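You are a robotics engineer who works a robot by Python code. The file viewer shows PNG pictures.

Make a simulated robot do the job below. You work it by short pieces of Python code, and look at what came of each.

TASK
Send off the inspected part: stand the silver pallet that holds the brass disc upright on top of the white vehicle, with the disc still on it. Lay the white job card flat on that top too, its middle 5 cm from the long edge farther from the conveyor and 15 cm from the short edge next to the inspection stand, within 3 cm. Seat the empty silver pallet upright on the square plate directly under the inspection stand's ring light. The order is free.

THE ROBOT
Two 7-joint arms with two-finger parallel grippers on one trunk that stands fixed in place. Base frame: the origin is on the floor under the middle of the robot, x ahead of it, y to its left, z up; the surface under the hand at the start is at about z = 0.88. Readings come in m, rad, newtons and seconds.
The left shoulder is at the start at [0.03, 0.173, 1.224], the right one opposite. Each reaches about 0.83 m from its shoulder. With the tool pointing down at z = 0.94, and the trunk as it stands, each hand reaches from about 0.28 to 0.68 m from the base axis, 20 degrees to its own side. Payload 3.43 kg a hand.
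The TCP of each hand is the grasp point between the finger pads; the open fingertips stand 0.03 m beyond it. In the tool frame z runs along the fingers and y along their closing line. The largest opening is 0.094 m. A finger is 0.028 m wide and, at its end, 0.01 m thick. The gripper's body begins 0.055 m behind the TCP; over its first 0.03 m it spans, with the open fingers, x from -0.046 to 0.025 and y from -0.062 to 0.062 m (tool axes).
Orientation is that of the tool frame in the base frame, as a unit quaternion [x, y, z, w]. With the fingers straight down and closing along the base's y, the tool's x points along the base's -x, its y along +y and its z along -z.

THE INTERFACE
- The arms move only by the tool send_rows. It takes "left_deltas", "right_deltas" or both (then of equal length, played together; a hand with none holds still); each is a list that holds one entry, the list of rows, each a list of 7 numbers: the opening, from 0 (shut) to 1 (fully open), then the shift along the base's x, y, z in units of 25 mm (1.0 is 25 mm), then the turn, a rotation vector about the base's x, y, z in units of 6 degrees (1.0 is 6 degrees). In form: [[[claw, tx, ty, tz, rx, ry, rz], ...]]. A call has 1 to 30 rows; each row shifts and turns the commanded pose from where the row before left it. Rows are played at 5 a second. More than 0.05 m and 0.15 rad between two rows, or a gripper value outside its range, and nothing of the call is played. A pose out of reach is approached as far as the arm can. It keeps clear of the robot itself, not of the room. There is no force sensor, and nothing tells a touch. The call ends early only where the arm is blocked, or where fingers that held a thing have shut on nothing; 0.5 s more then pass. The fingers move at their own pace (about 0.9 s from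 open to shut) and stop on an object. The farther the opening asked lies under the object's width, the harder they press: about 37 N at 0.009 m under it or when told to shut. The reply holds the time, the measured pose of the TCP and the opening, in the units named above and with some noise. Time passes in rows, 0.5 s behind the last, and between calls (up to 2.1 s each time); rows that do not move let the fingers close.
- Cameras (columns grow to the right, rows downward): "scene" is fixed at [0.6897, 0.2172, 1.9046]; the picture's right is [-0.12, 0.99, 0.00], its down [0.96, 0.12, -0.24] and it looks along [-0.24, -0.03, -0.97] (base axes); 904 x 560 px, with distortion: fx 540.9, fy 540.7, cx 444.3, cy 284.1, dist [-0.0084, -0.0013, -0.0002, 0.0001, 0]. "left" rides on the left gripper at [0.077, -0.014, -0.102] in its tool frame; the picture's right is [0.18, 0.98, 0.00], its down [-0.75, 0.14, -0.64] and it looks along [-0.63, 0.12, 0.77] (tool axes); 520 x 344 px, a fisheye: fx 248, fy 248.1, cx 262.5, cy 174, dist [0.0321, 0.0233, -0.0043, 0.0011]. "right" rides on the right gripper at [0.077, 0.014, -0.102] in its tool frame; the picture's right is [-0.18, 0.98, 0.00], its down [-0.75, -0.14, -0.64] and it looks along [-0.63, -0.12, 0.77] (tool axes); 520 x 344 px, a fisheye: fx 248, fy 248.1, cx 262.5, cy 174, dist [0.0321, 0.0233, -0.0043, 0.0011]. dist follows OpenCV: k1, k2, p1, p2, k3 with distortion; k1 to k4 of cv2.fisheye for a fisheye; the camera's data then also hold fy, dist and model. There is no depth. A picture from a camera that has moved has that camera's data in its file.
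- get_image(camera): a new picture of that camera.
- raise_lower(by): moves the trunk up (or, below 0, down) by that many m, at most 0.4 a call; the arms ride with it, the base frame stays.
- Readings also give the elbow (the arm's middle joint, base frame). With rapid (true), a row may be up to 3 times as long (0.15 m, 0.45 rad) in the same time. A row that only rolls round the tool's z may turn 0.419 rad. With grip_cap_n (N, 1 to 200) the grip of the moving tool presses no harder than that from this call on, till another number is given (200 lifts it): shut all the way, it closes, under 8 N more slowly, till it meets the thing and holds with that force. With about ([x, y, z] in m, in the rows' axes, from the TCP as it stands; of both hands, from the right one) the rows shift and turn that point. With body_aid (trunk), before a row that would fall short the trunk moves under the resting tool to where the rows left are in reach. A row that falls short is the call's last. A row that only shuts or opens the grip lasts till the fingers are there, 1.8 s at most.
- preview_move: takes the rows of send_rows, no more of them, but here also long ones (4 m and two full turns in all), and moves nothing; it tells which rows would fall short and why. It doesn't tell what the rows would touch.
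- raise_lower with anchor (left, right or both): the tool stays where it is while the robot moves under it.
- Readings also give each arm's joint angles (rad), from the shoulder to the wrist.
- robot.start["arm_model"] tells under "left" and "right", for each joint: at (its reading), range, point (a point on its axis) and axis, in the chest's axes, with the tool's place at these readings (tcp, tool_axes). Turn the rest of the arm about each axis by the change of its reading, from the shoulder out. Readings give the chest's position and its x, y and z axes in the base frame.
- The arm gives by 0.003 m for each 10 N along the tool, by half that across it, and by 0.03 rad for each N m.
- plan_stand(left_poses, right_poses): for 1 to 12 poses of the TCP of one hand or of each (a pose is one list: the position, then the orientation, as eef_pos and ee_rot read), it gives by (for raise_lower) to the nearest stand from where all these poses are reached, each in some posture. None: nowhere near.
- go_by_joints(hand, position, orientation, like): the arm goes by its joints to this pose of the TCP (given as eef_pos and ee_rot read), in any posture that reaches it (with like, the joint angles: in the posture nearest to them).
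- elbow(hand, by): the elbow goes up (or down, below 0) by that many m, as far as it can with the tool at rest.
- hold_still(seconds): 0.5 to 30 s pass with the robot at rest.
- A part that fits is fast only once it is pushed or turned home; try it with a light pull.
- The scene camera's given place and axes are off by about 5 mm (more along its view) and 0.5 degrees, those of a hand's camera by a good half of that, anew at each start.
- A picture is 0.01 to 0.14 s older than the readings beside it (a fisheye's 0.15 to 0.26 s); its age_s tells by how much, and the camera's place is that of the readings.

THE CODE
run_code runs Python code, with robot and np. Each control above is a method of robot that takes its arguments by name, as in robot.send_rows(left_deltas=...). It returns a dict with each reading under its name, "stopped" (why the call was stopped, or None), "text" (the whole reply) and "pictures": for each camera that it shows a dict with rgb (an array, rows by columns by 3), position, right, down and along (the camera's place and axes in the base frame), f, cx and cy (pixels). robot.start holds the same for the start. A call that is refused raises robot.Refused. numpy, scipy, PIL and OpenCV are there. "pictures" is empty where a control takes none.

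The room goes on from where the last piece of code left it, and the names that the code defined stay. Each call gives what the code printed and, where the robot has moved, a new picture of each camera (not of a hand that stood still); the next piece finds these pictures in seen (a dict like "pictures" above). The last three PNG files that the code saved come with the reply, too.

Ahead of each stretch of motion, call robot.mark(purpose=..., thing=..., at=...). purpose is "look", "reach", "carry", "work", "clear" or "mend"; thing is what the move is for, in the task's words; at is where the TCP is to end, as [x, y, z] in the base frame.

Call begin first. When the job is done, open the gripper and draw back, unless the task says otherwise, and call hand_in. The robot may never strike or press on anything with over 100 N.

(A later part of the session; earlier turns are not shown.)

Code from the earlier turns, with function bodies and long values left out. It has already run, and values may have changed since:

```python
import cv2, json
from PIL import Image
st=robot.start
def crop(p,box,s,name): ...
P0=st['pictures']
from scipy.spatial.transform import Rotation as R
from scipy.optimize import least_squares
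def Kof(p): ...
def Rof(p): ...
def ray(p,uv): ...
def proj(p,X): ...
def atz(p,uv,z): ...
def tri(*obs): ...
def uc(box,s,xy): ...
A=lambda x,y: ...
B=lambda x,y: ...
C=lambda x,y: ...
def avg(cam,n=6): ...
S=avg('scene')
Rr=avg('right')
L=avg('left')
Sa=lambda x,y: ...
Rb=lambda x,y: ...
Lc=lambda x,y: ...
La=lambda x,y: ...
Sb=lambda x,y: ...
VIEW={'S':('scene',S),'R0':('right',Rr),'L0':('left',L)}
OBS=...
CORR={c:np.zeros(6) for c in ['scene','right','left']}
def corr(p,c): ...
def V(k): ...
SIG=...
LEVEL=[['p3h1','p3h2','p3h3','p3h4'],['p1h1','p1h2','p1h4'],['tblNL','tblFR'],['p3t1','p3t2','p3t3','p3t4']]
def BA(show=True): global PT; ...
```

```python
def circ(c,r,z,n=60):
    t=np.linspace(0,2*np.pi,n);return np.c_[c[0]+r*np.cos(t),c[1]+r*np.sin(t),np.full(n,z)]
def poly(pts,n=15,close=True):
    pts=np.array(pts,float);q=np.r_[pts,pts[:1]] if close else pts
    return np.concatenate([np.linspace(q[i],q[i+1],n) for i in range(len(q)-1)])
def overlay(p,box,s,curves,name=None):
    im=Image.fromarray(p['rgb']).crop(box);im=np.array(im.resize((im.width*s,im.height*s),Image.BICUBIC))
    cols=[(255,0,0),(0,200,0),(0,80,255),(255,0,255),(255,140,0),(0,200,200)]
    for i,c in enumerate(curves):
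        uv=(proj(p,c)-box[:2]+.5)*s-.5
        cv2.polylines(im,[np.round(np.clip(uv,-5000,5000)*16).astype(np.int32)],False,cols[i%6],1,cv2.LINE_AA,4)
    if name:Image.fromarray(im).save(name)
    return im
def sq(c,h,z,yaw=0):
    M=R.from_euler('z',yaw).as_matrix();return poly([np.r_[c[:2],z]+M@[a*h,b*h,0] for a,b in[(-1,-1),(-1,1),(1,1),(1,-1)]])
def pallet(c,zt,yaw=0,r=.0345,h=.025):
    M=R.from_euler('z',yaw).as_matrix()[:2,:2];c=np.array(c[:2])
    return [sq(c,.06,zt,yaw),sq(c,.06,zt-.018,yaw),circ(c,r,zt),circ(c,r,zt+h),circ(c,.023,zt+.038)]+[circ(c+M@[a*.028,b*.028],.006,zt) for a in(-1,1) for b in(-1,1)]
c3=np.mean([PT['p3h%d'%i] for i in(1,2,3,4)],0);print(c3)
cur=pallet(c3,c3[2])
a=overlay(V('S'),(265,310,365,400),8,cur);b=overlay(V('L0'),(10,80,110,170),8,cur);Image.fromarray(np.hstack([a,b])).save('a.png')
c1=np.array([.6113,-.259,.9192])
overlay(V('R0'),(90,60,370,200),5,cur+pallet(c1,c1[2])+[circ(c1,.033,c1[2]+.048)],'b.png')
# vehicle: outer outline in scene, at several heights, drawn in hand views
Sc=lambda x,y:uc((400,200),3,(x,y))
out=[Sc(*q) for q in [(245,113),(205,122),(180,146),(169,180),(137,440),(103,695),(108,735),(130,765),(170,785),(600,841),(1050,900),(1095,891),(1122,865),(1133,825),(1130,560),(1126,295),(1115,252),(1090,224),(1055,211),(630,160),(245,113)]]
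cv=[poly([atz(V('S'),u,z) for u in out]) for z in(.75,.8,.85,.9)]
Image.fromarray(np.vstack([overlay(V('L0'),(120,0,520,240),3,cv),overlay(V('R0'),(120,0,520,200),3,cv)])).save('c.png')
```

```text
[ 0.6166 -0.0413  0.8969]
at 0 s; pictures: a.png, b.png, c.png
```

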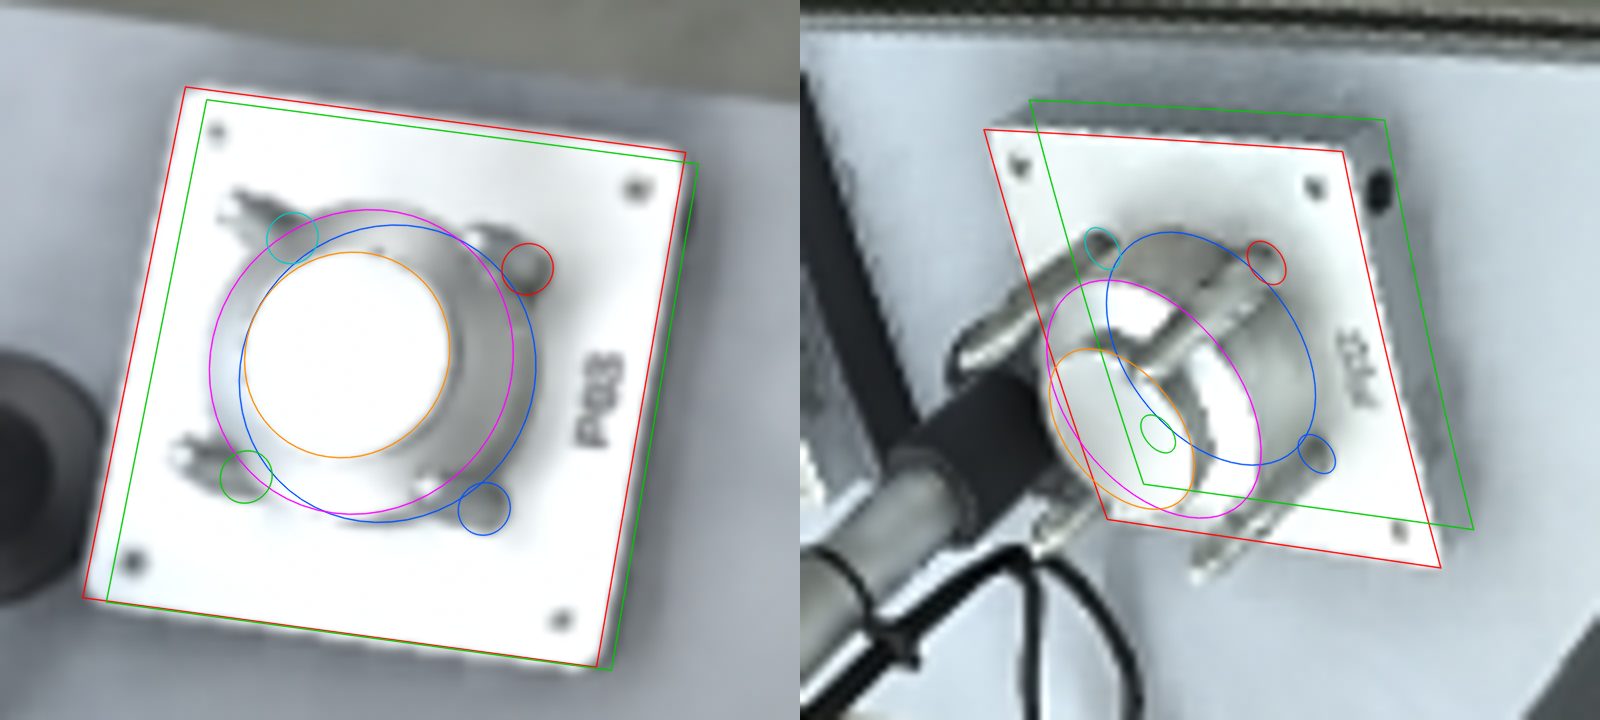

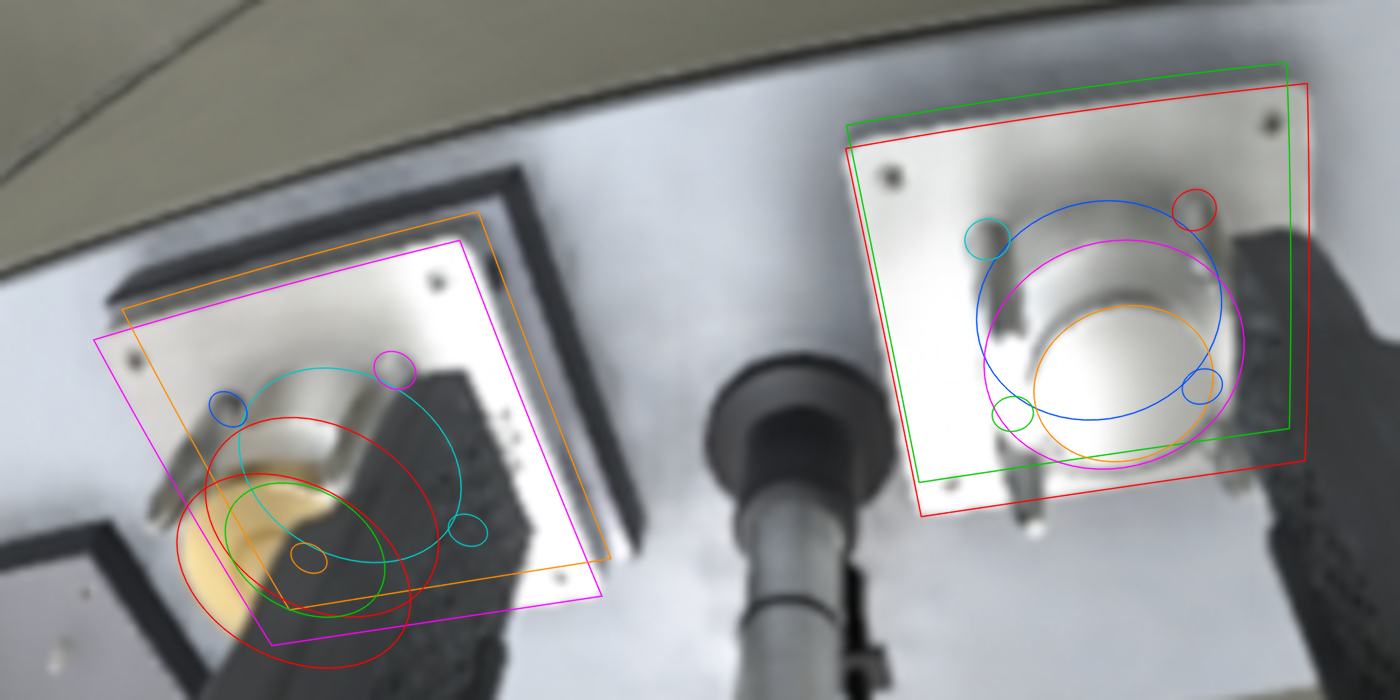

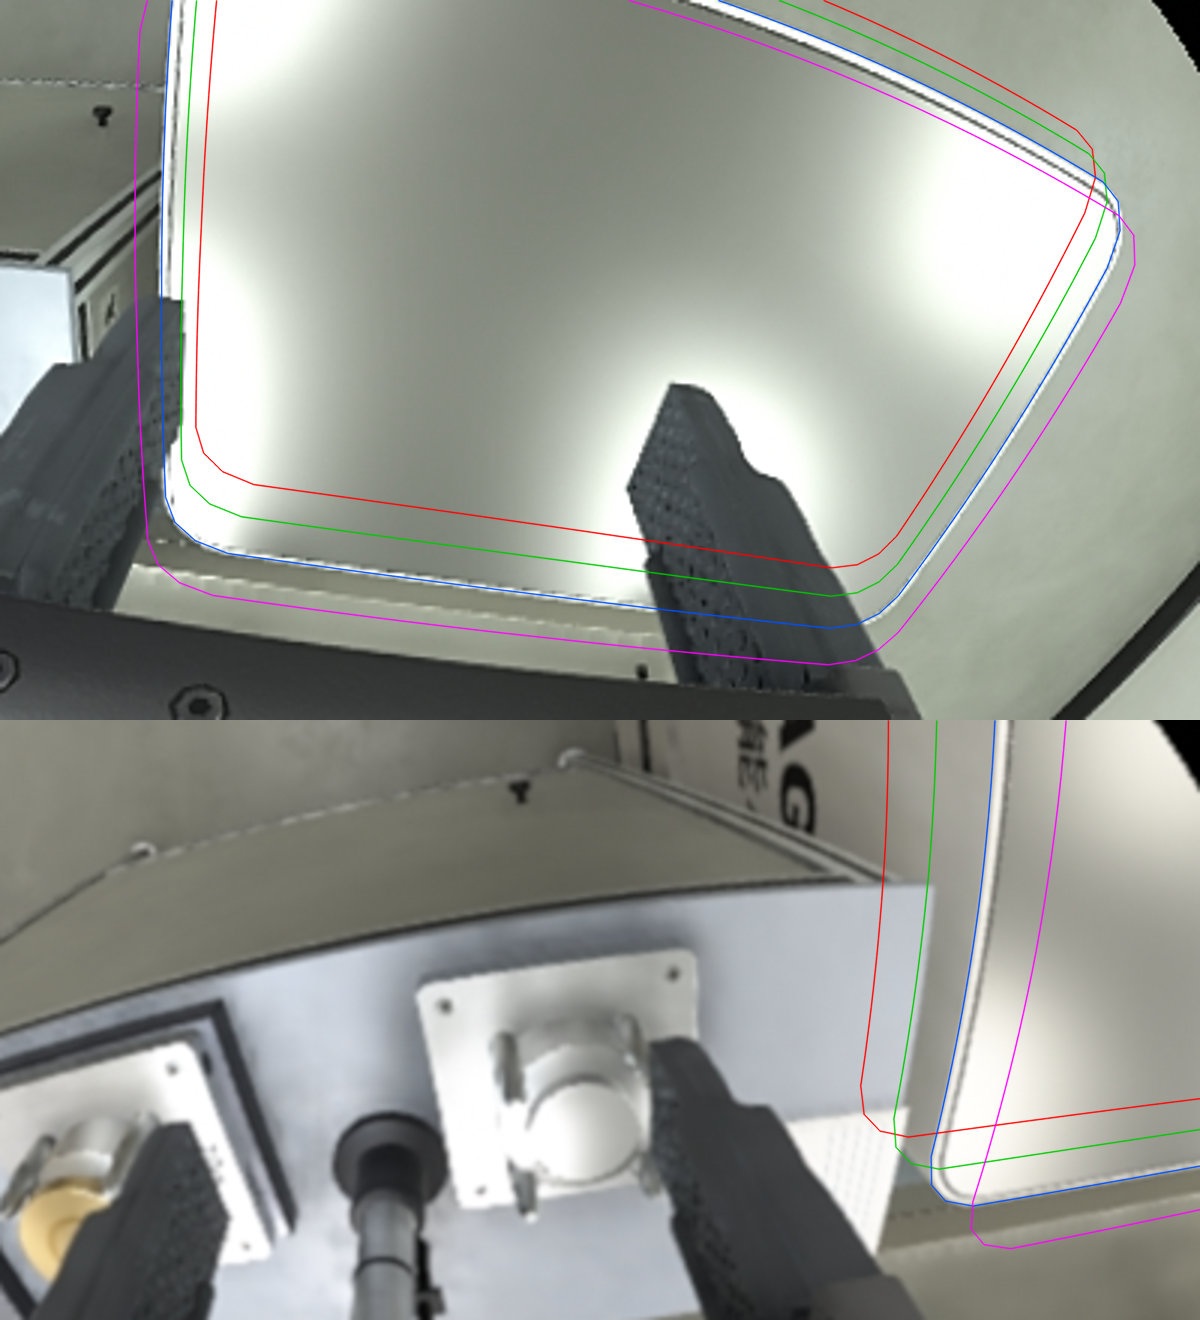

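```python
print(np.array([atz(V('S'),u,.85) for u in out]))
print('card',np.array([atz(V('S'),B(*u),.88) for u in[(762,551),(965,577),(917,934),(707,906)]]))
print('tbl FL',atz(V('S'),B(908,960),.878))
print('flange',tri((V('S'),B(219,447)),(V('R0'),Rb(228,790))))
print('tie',tri((V('L0'),La(90,690)),(V('R0'),C(744,560))))
def ortho(p,xr,yr,z,res=.0005,grid=.02):
    xs=np.arange(xr[0],xr[1],res);ys=np.arange(yr[0],yr[1],res);X,Y=np.meshgrid(xs,ys,indexing='ij')
    uv=proj(p,np.c_[X.ravel(),Y.ravel(),np.full(X.size,z)]).astype(np.float32).reshape(*X.shape,2)
    im=cv2.remap(p['rgb'],uv[...,0],uv[...,1],cv2.INTER_CUBIC)
    if grid:
        o=im.copy()
        for g in np.arange(np.ceil(xr[0]/grid),xr[1]/grid)*grid:
            i=int(round((g-xr[0])/res));cv2.line(o,(0,i),(im.shape[1],i),(255,0,0),1);cv2.putText(o,'%.2f'%g,(2,i-2),0,.4,(255,0,0));cv2.putText(im,'%.2f'%g,(2,i-2),0,.4,(255,0,0))
        for g in np.arange(np.ceil(yr[0]/grid),yr[1]/grid)*grid:
            i=int(round((g-yr[0])/res));cv2.line(o,(i,0),(i,im.shape[0]),(255,0,0),1);cv2.putText(o,'%.2f'%g,(i+2,12),0,.4,(255,0,0));cv2.putText(im,'%.2f'%g,(i+2,12),0,.4,(255,0,0))
        im=cv2.addWeighted(im,.7,o,.3,0)
    return im
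Image.fromarray(ortho(V('S'),(.25,1.05),(-.65,.9),.879,.001,.05)).save('a.png')
pole=np.array([.648,-.138])
overlay(V('S'),(0,200,300,480),5,[circ(pole,.015,z) for z in(.9,1.0,1.1,1.2,1.3,1.35,1.4,1.5)]+[circ(c1,.064,1.35),circ(c1,.064,1.32)],'b.png')
crop(S,(350,380,430,480),12,'c.png')
```

```text
[[0.3292 0.244  0.85  ]
 [0.3392 0.2176 0.85  ]
 [0.3584 0.2028 0.85  ]
 [0.3833 0.1984 0.85  ]
 [0.5608 0.1998 0.85  ]
 [0.7227 0.1994 0.85  ]
 [0.7462 0.2057 0.85  ]
 [0.7622 0.2217 0.85  ]
 [0.7708 0.2478 0.85  ]
 [0.7692 0.5145 0.85  ]
 [0.7684 0.7901 0.85  ]
 [0.7596 0.8176 0.85  ]
 [0.7423 0.8342 0.85  ]
 [0.7179 0.8412 0.85  ]
 [0.5551 0.841  0.85  ]
 [0.3798 0.8406 0.85  ]
 [0.351  0.8336 0.85  ]
 [0.3336 0.8171 0.85  ]
 [0.3275 0.7936 0.85  ]
 [0.3288 0.5069 0.85  ]
 [0.3292 0.244  0.85  ]]
card [[0.6627 0.0753 0.88  ]
 [0.6623 0.1517 0.88  ]
 [0.7897 0.1526 0.88  ]
 [0.7901 0.0758 0.88  ]]
tbl FL [0.7992 0.1506 0.878 ]
flange (array([ 0.6516, -0.1335,  0.8817]), [0.0003, 0.0003])
tie (array([ 0.6551, -0.1339,  0.9684]), [0.0014, 0.0014])
at 0 s; pictures: a.png, b.png, c.png
```

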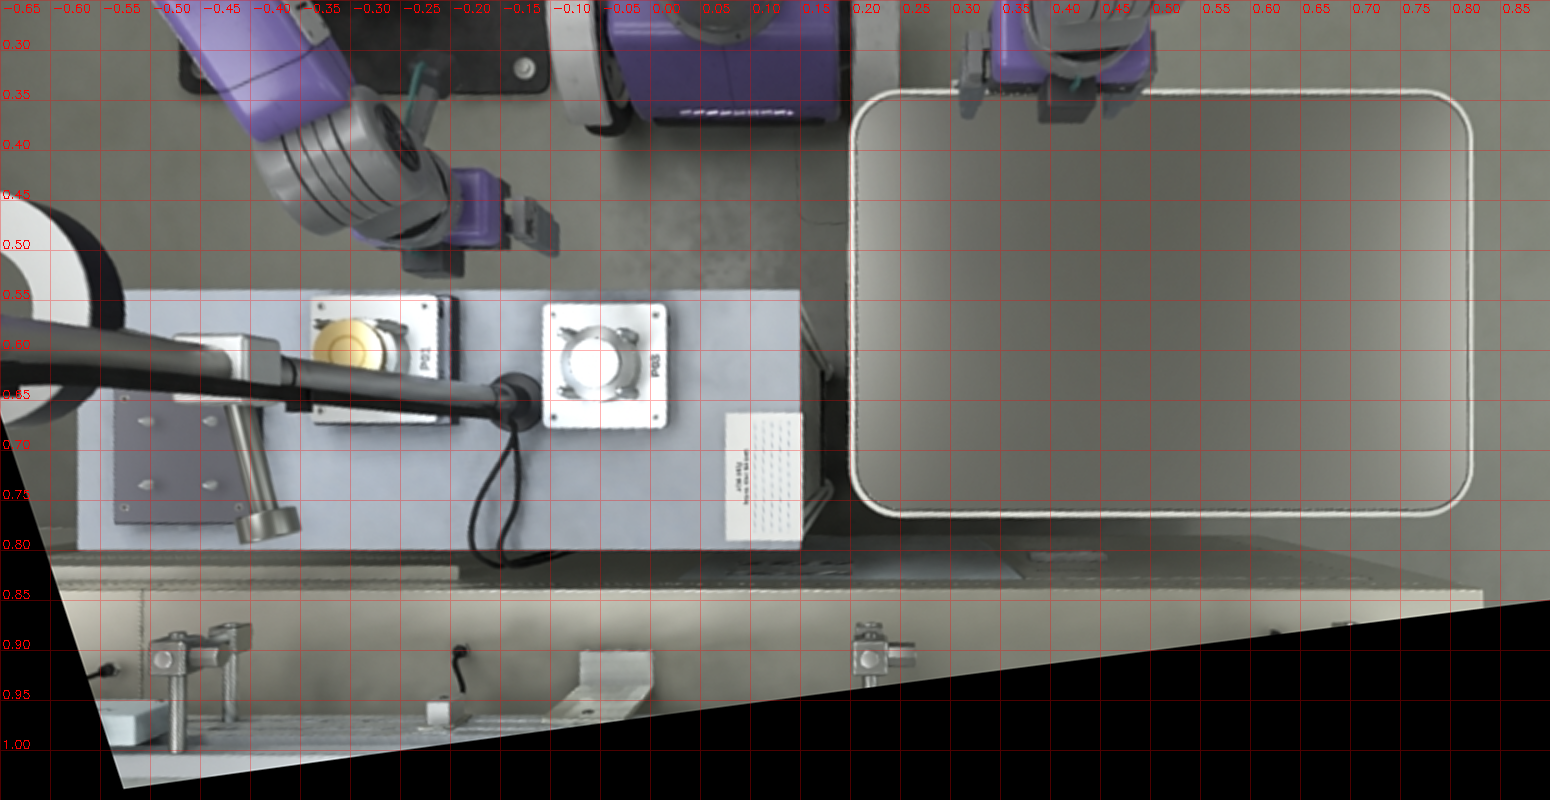

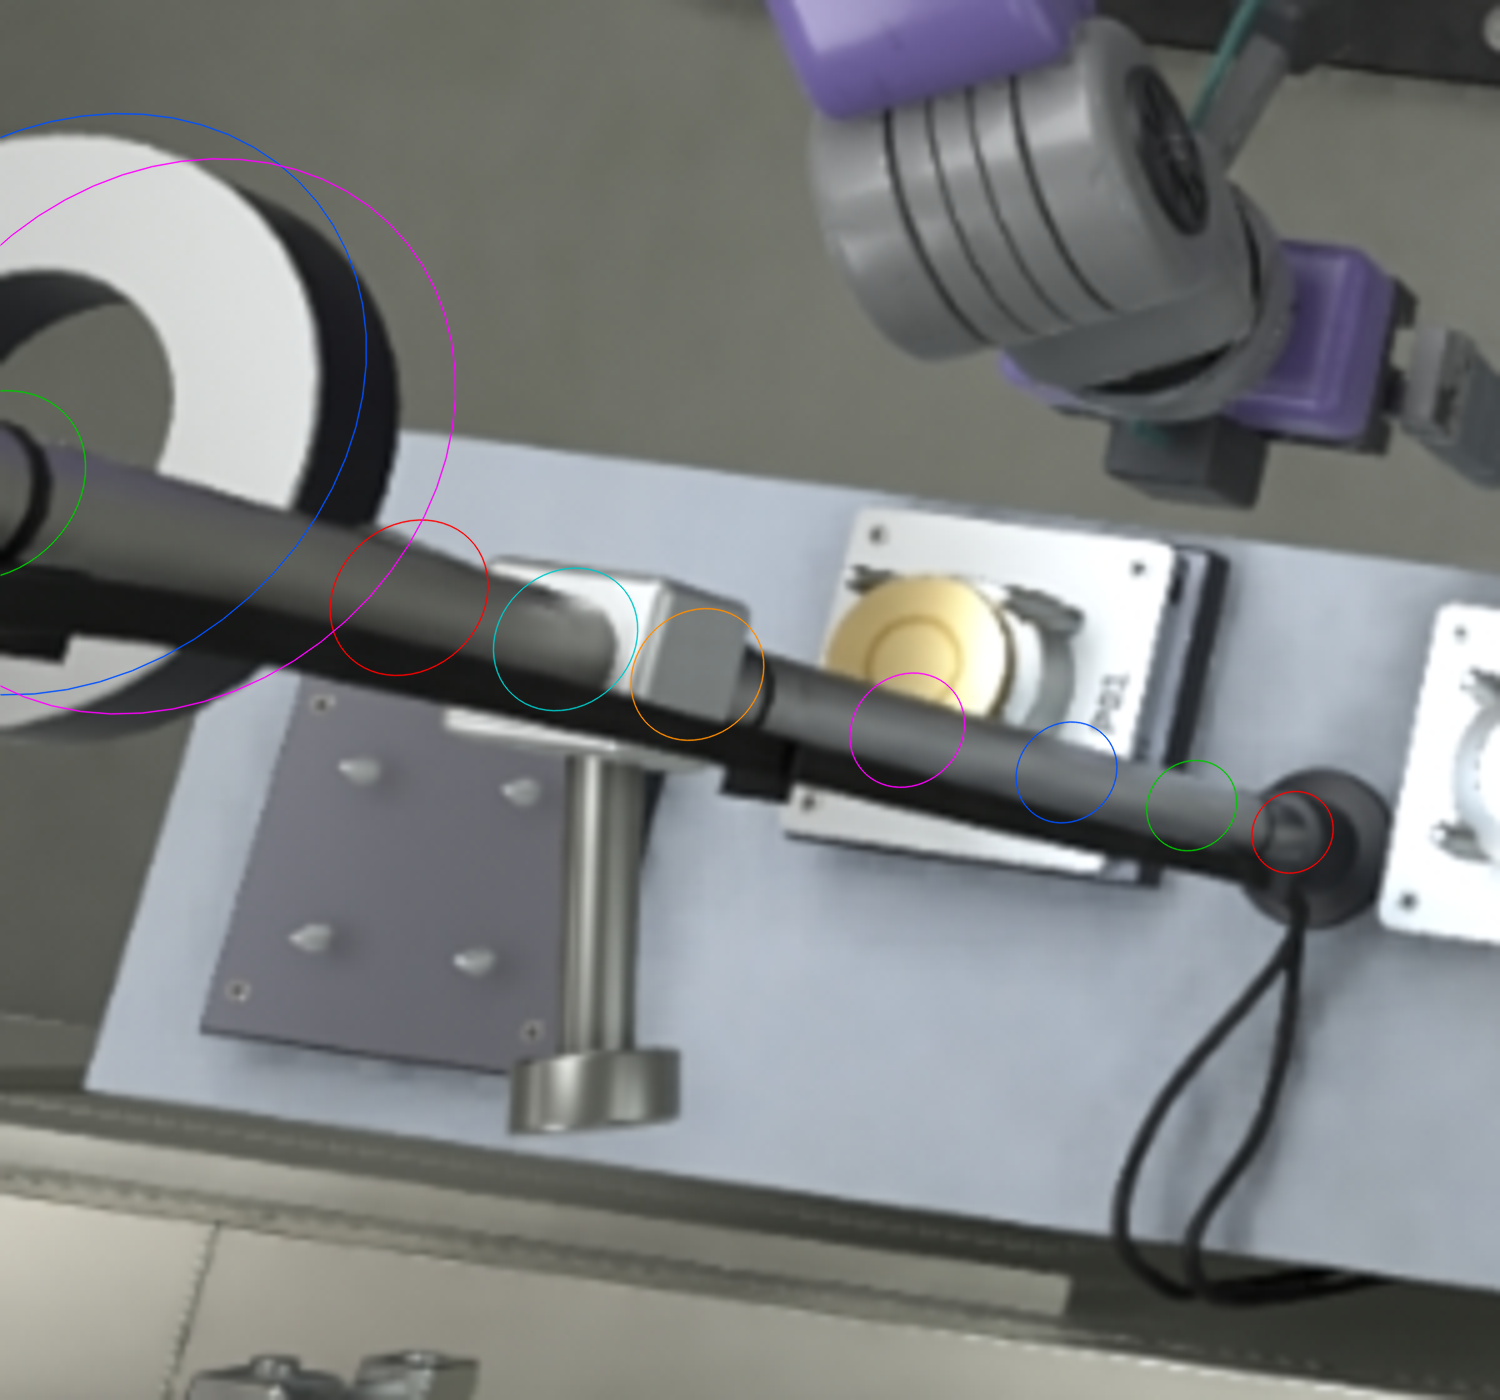

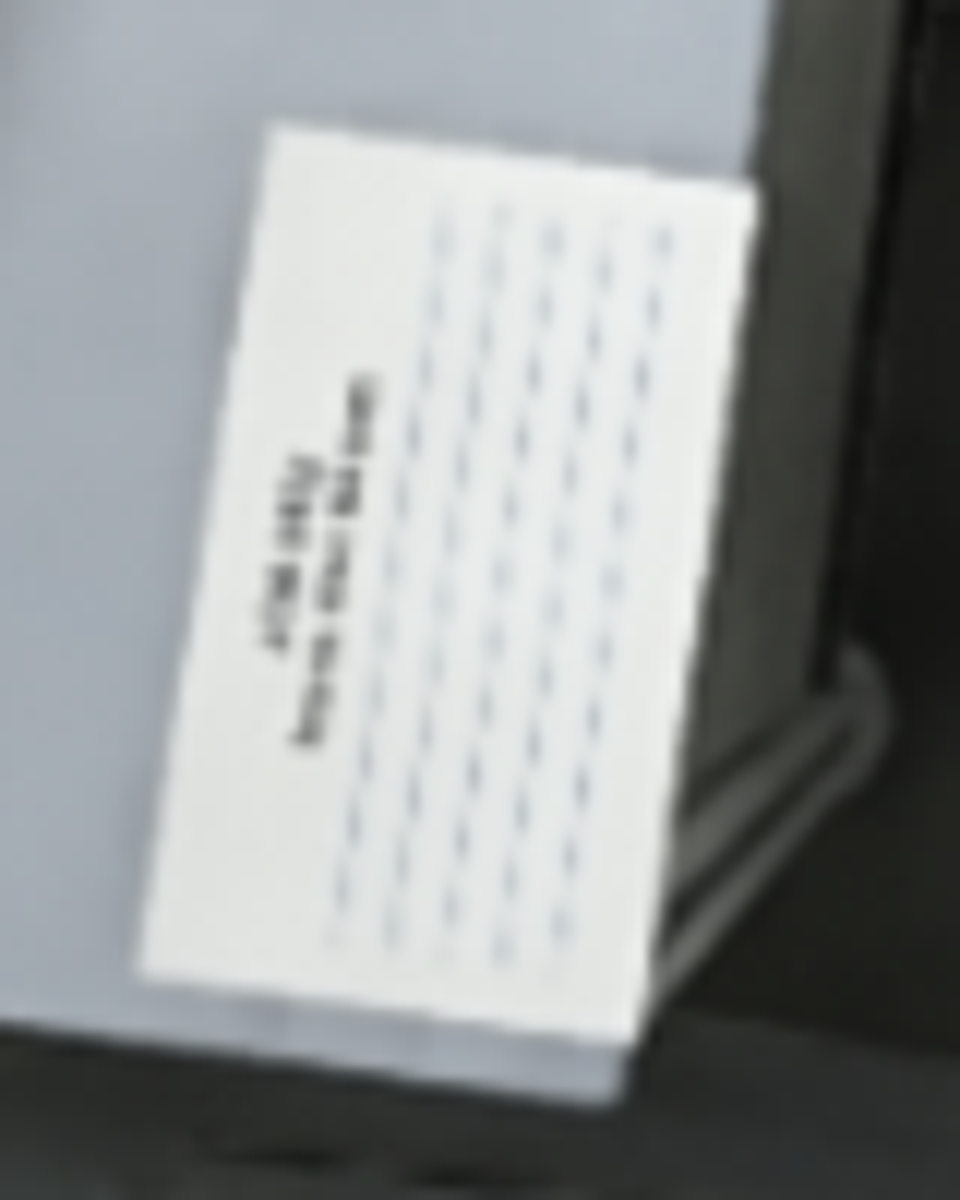

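```python
R0=R.from_quat([0,1,0,0])
def ori(tilt=0,yaw=0,roll=0): return R.from_euler('z',yaw,degrees=True)*R.from_euler('y',-tilt,degrees=True)*R0*R.from_euler('z',roll,degrees=True)
AM=st['arm_model'];CH=np.array([0,0,1.2235])
def fk(h,q,pts=False):
    m=AM[h];Rm=np.eye(3);t=np.zeros(3);P=[]
    for i in range(7):
        a=np.array(m['axis'][i]);a=a/np.linalg.norm(a);p=np.array(m['point'][i]);P.append(Rm@p+t+CH)
        Ri=R.from_rotvec(a*(q[i]-m['at'][i])).as_matrix();t=Rm@(p-Ri@p)+t;Rm=Rm@Ri
    o=(Rm@m['tcp']+t+CH,R.from_matrix(Rm@np.array(m['tool_axes']).T))
    return o+(np.array(P),) if pts else o
def ik(h,p,r,q0,w=.01):
    lo,hi=np.array(AM[h]['range']).T;q0=np.clip(q0,lo+.021,hi-.021)
    def f(q):
        a,b=fk(h,q);return np.r_[(a-p)*10,(b*r.inv()).as_rotvec()*2,w*(q-q0)]
    s=least_squares(f,q0,bounds=(lo+.02,hi-.02));return s.x,np.linalg.norm(s.fun[:6])
print(ori(90,0,-90).as_matrix().round(2),ori(35).as_matrix().round(2))
def chain(h,L_):
    q=np.array(AM[h]['at']);p0,r0=fk(h,q)
    for p,r in L_:
        for s in np.linspace(0,1,9)[1:]:
            q,e=ik(h,p0+(np.array(p)-p0)*s,R.from_rotvec((r*r0.inv()).as_rotvec()*s)*r0,q)
        p0,r0=np.array(p),r;print(p,q.round(2),round(e,4),'elbow',fk(h,q,True)[2][3].round(2))
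RL=[([.56,-.259,1.02],ori(35)),([.602,-.259,.955],ori(35)),([.51,-.1,1.03],ori(35,10)),([.545,.295,.905],ori(35,40)),([.61,-.041,.935],ori(20))]
LL=[([.70,.114,.915],ori(35)),([.55,.10,.915],ori(35)),([.45,.1,.88],ori(90,0,-90)),([.495,.1,.88],ori(90,0,-90)),([.30,.12,.9],ori(90,0,-90)),([.297,.35,.853],ori(90,0,-90))]
chain('right',RL);chain('left',LL)
print(robot.plan_stand(right_poses=[list(p)+list(r.as_quat()) for p,r in RL])['text'])
print(robot.plan_stand(left_poses=[list(p)+list(r.as_quat()) for p,r in LL])['text'])
def fingers(p,r,op):
    o=[]
    for s in(-1,1):
        o.append(poly([p+r.apply([a,s*op/2,b]) for a,b in[(-.014,-.03),(-.014,.03),(.014,.03),(.014,-.03)]]))
        o.append(poly([p+r.apply([a,s*(op/2+b),.03]) for a,b in[(-.014,0),(-.014,.01),(.014,.01),(.014,0)]]))
    return o
overlay(V('L0'),(70,80,440,260),4,fingers(np.array(st['left_eef_pos']),R.from_quat(st['left_ee_rot']),.094),'a.png')
overlay(V('R0'),(90,80,460,260),4,fingers(np.array(st['right_eef_pos']),R.from_quat(st['right_ee_rot']),.094),'b.png')
crop(S,(440,130,660,290),6,'c.png')
```

```text
[[ 0. -0.  1.]
 [-1.  0.  0.]
 [-0. -1. -0.]] [[-0.82  0.    0.57]
 [ 0.    1.    0.  ]
 [-0.57  0.   -0.82]]
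[0.56, -0.259, 1.02] [-0.11  0.73 -0.43  1.88 -0.62 -0.12  0.41] 0.0 elbow [ 0.27 -0.24  1.43]
[0.602, -0.259, 0.955] [-0.01  0.96 -0.37  1.65 -0.62 -0.13  0.43] 0.0 elbow [ 0.31 -0.24  1.37]
[0.51, -0.1, 1.03] [-0.63  0.81 -0.62  2.11 -0.37 -0.24  0.39] 0.0 elbow [ 0.25 -0.12  1.46]
[0.545, 0.295, 0.905] [-0.71  1.67 -0.16  0.81 -0.34  0.3   0.28] 0.0001 elbow [0.27 0.04 1.23]
[0.61, -0.041, 0.935] [-0.4   1.24 -0.37  1.31 -0.2   0.38  0.43] 0.0 elbow [ 0.33 -0.09  1.33]
[0.7, 0.114, 0.915] [-0.16  1.36 -0.3   1.04 -0.53  0.19  0.57] 0.0 elbow [0.35 0.15 1.27]
[0.55, 0.1, 0.915] [-0.6   1.25 -0.69  1.84 -0.29 -0.34  0.69] 0.0 elbow [0.3  0.05 1.35]
[0.45, 0.1, 0.88] [ 0.29  1.66  0.05  1.93 -0.33 -1.99  1.03] 0.0002 elbow [0.33 0.24 1.13]
[0.495, 0.1, 0.88] [ 0.28  1.63  0.08  1.82 -0.3  -1.84  1.06] 0.0 elbow [0.34 0.24 1.14]
[0.3, 0.12, 0.9] [ 0.97  1.83  0.07  2.24 -1.15 -1.99  0.36] 0.0 elbow [0.2  0.37 1.03]
[0.297, 0.35, 0.853] [ 1.17  1.44 -0.18  1.92 -1.23 -1.81  1.08] 0.0 elbow [0.15 0.46 1.13]
by: -0.1
by: 0.0
at 0 s; pictures: scene, a.png, b.png, c.png
```

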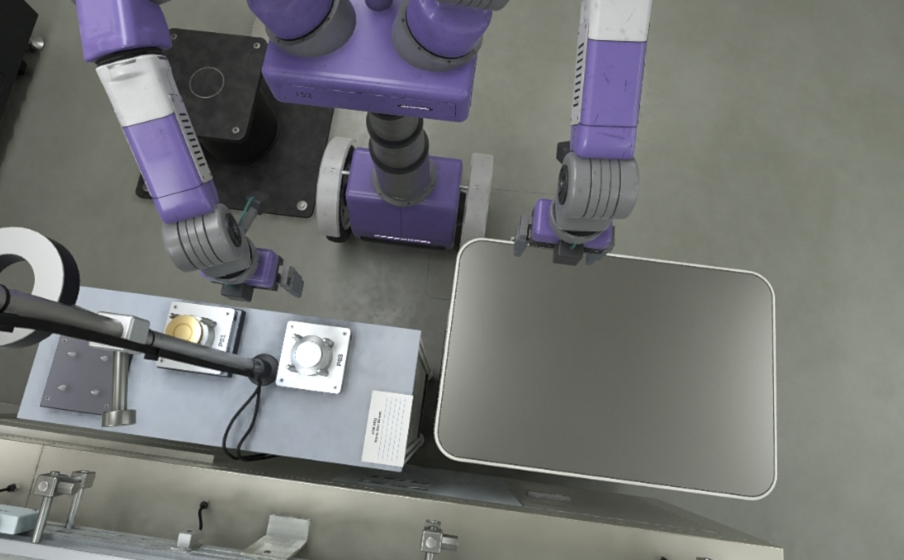

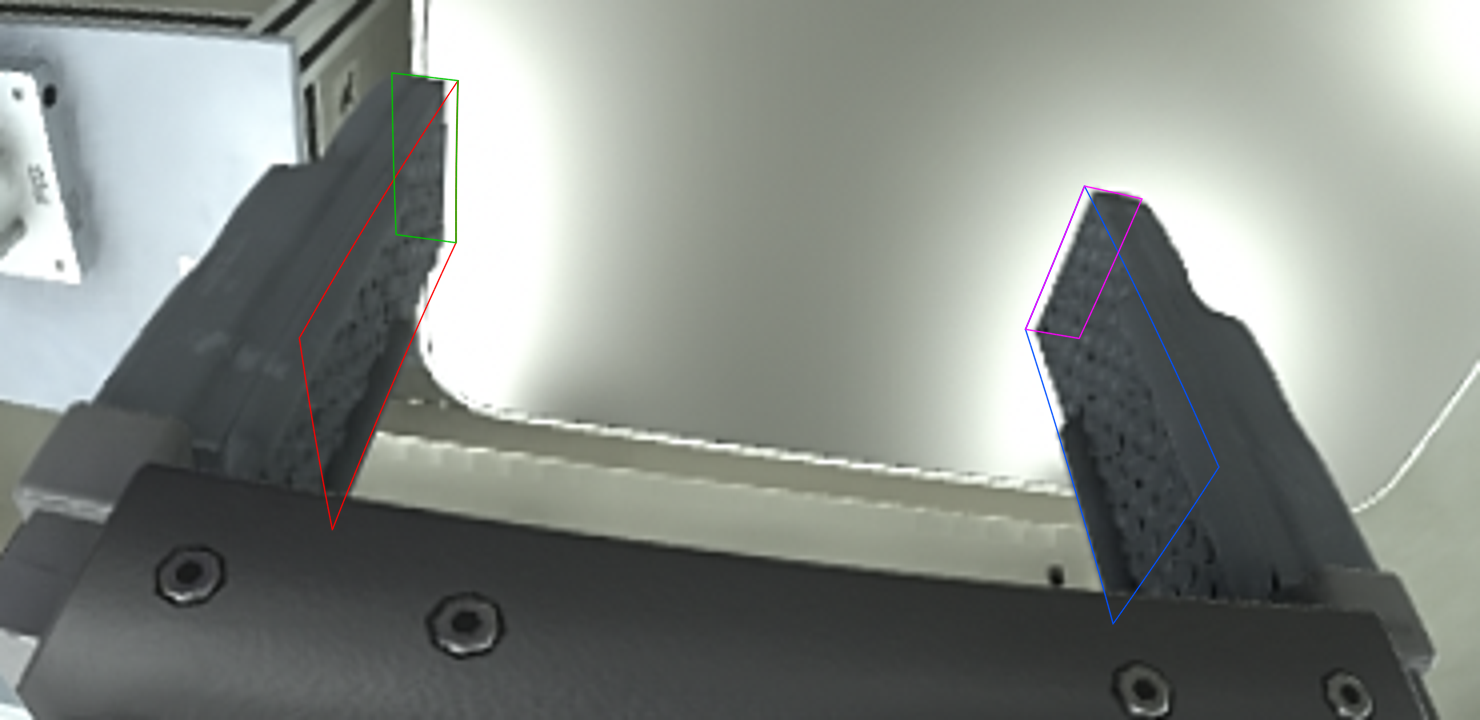

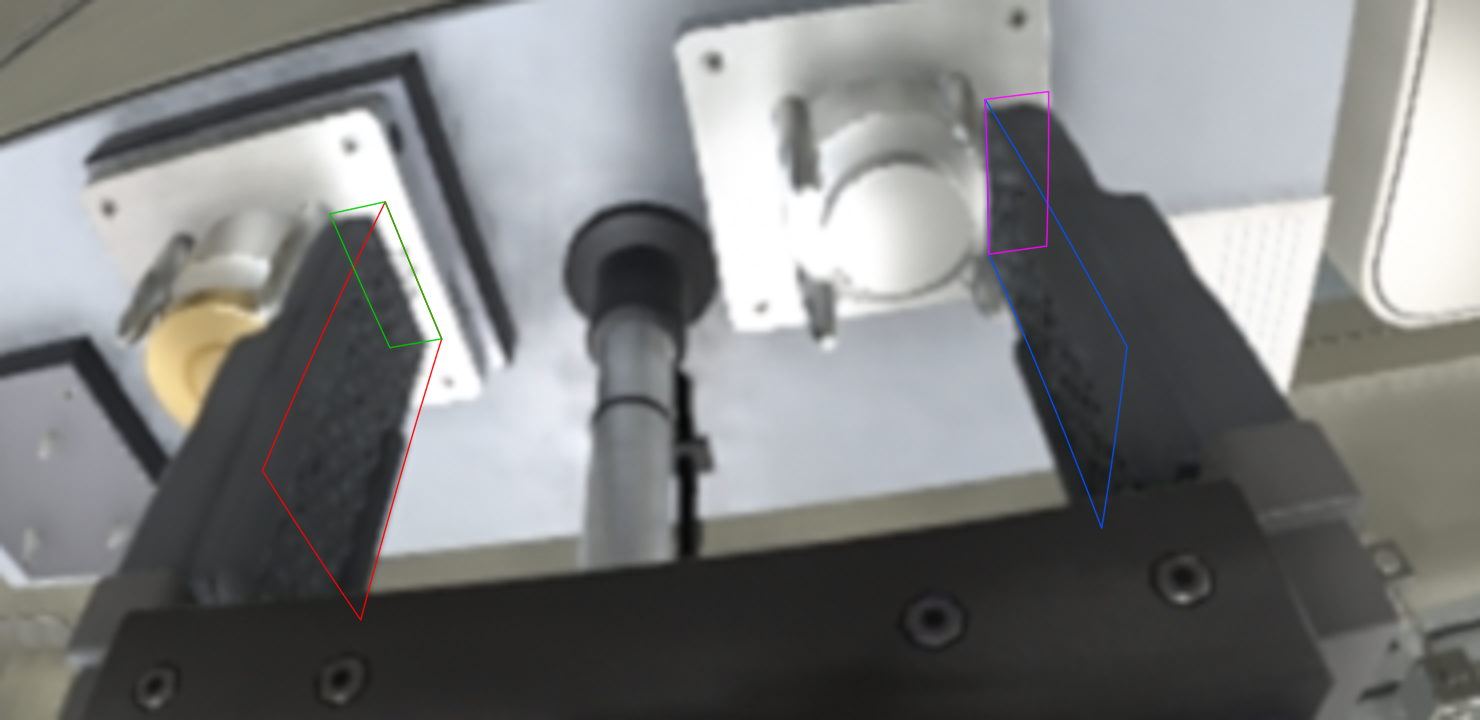

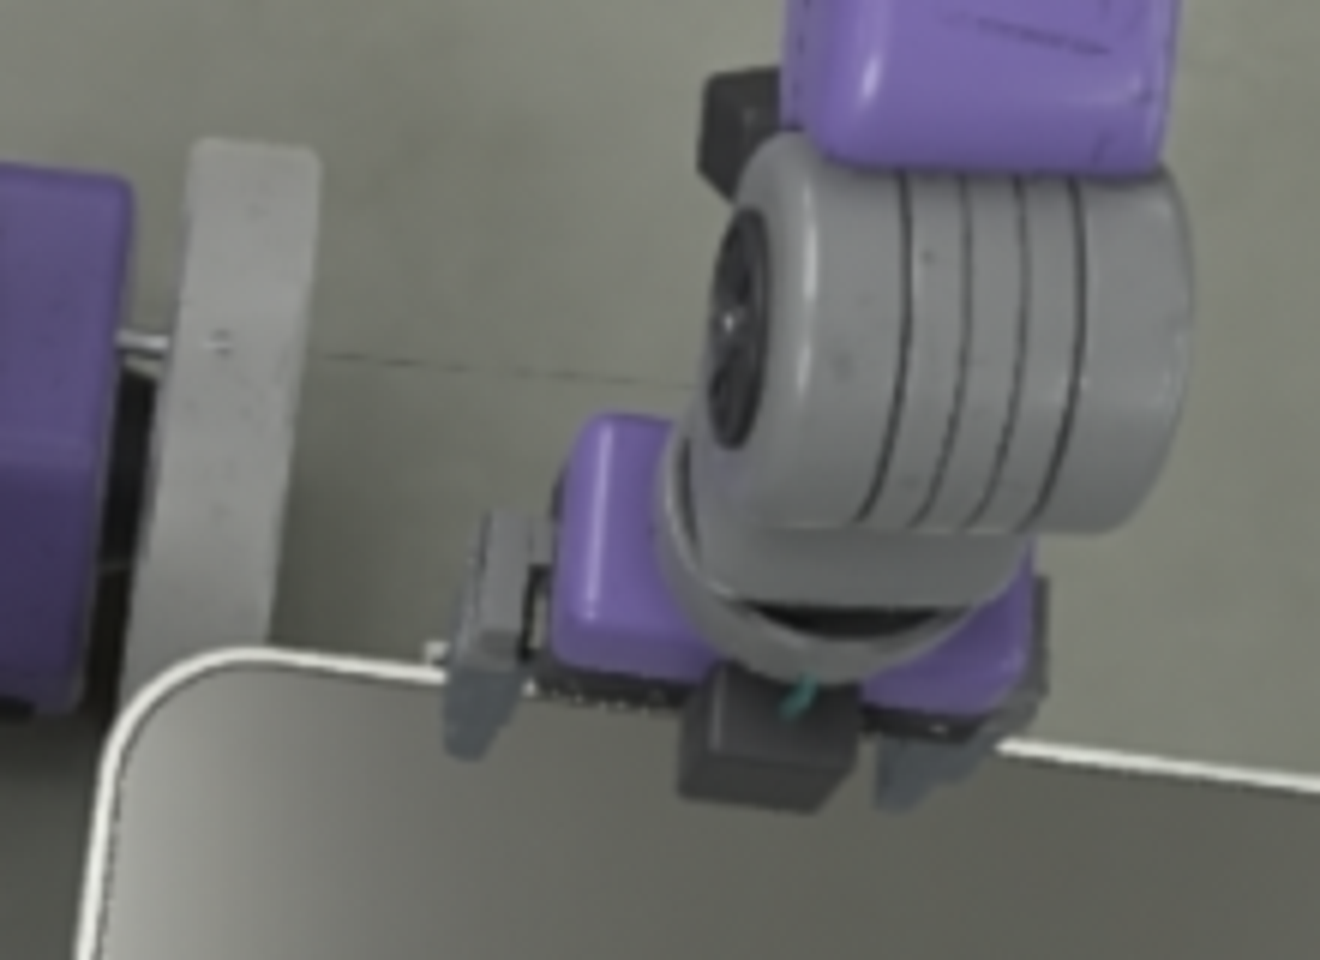

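```python
from scipy.spatial.transform import Slerp
from scipy.ndimage import gaussian_filter1d
CMD={h:[np.array(st[h+'_eef_pos']),R.from_quat(st[h+'_ee_rot']),1.0] for h in('left','right')}
def torows(h,seq):
    p,r,_=CMD[h];rows=[]
    for q,s,o in seq:
        rows.append([float(np.clip(o,0,1))]+list(map(float,(np.array(q)-p)/.025))+list(map(float,np.degrees((s*r.inv()).as_rotvec())/6)));p,r=np.array(q),s
    return rows
def plan(h,wps,v=.04,acc=.012,rnd=.015,vend=None):
    # wps: (pos, rot, opening[, speed per row]); rounded corners, eased ends
    P=[CMD[h][0]]+[np.array(w[0],float) for w in wps];Q=[CMD[h][1]]+[w[1] for w in wps];O=[CMD[h][2]]+[w[2] for w in wps];Vs=[w[3] if len(w)>3 else v for w in wps]
    d=[max(np.linalg.norm(P[i+1]-P[i]),(Q[i+1]*Q[i].inv()).magnitude()/3,1e-5) for i in range(len(wps))];s=np.r_[0,np.cumsum(d)]
    N=1500;u=np.linspace(0,s[-1],N);du=u[1]
    X=np.stack([np.interp(u,s,np.array(P)[:,k]) for k in range(3)],1)
    for i in range(1,len(P)-1):
        w=min(2.5*rnd,d[i-1]*.49,d[i]*.49);m=np.abs(u-s[i])<w
        if w>0 and m.any():
            t=((u[m]-s[i]+w)/(2*w))[:,None];a=P[i]+(P[i-1]-P[i])*w/d[i-1];b=P[i]+(P[i+1]-P[i])*w/d[i]
            X[m]=(1-t)**2*a+2*t*(1-t)*P[i]+t*t*b
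    vl=np.array(Vs)[np.clip(np.searchsorted(s,u,side='right')-1,0,len(Vs)-1)].astype(float);vl[0]=0;vl[-1]=0
    for i in range(1,N):vl[i]=min(vl[i],np.sqrt(vl[i-1]**2+2*acc*du))
    for i in range(N-2,-1,-1):vl[i]=min(vl[i],np.sqrt(vl[i+1]**2+2*acc*du))
    T=np.r_[0,np.cumsum(2*du/(vl[1:]+vl[:-1]))];n=max(1,int(np.ceil(T[-1])));us=np.clip(np.interp(np.linspace(0,T[-1],n+1)[1:],T,u),0,s[-1])
    sl=Slerp(s,R.concatenate(Q))
    return [(np.array([np.interp(a,u,X[:,k]) for k in range(3)]),sl(a),float(np.interp(a,s,O))) for a in us]
def report(h,r):
    p=np.array(r[h+'_eef_pos']);q=R.from_quat(r[h+'_ee_rot'])
    print(h,'t',r['clock'],'stopped',r['stopped'],'pos',p,'err mm',((p-CMD[h][0])*1000).round(1),'rot err deg',np.degrees((q*CMD[h][1].inv()).as_rotvec()).round(2),'open',r[h+'_opening'],'q',r[h+'_joint angles'],'elbow',r[h+'_elbow'],'chest',r['chest position'])
def send(h,seq,**kw):
    global last
    for i in range(0,len(seq),30):
        part=seq[i:i+30];last=robot.send_rows(**{h+'_deltas':[torows(h,part)]},**kw);CMD[h]=[np.array(part[-1][0]),part[-1][1],part[-1][2]];report(h,last)
        if last['stopped']: print(last['text']);raise RuntimeError('stopped')
    return last
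def prev(h,seq): print(len(seq),robot.preview_move(**{h+'_deltas':[torows(h,seq)]})['text'])
def grasp_tcp(c,tilt,yaw=0,fx=.008,low=.003):
    r=ori(tilt,yaw);F=np.array(c)+R.from_euler('z',yaw,degrees=True).apply([fx,0,low+.014*np.sin(np.radians(tilt))]);return F-r.apply([0,0,.03]),r
for tilt,tgt,yaw in[(35,(.555,.305),40),(35,(.54,.295),35),(30,(.53,.29),35),(25,(.52,.29),35)]:
    g,r=grasp_tcp(c1,tilt);d,rd=grasp_tcp([*tgt,.869],tilt,yaw);print(tilt,g,d)
    prev('right',[(g+[-.05,0,.07],r,1),(g,r,1),(g+[0,0,.04],r,1),([.51,-.22,1.03],r,1),([.51,.15,1.03],rd,1),(d+[0,0,.04],rd,1),(d,rd,1)])
```

```text
35 [ 0.6021 -0.259   0.9548] [0.5479 0.2991 0.9046]
7 every row is in reach
35 [ 0.6021 -0.259   0.9548] [0.5325 0.2897 0.9046]
7 every row is in reach
30 [ 0.6043 -0.259   0.9552] [0.5243 0.286  0.905 ]
7 every row is in reach
25 [ 0.6066 -0.259   0.9553] [0.5162 0.2873 0.9051]
7 every row is in reach
at 0 s; pictures: scene
```

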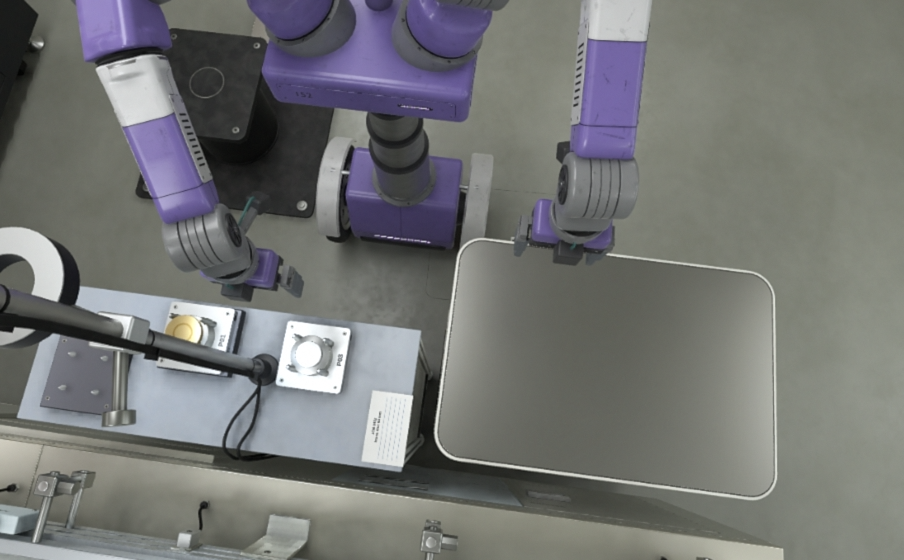

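```python
g1,r30=grasp_tcp(c1,30)
zt=r30.apply([0,0,1])
pre=g1-.085*zt
robot.mark(purpose='reach',thing='silver pallet that holds the brass disc',at=g1.tolist())
seq=plan('right',[(pre-.035*zt+[0,.015,0],ori(26),1),(pre,r30,1)],v=.035)
send('right',seq)
R1=avg('right',4);VIEW['R1']=('right',R1)
overlay(V('R1'),(100,0,420,240),5,pallet(c1,c1[2])[:1],'a.png')
```

```text
right t 2.3 stopped None pos [ 0.5622 -0.2593  1.0288] err mm [ 0.4 -0.3  0. ] rot err deg [ 0.08 -0.02  0.14] open 0.094 q [0.005, 0.696, -0.26, 1.81, -0.606, 0.086, 0.333] elbow [0.2641, -0.2603, 1.4328] chest [0.0009, -0.0003, 1.2246]
at 2 s; pictures: scene, right, a.png
```

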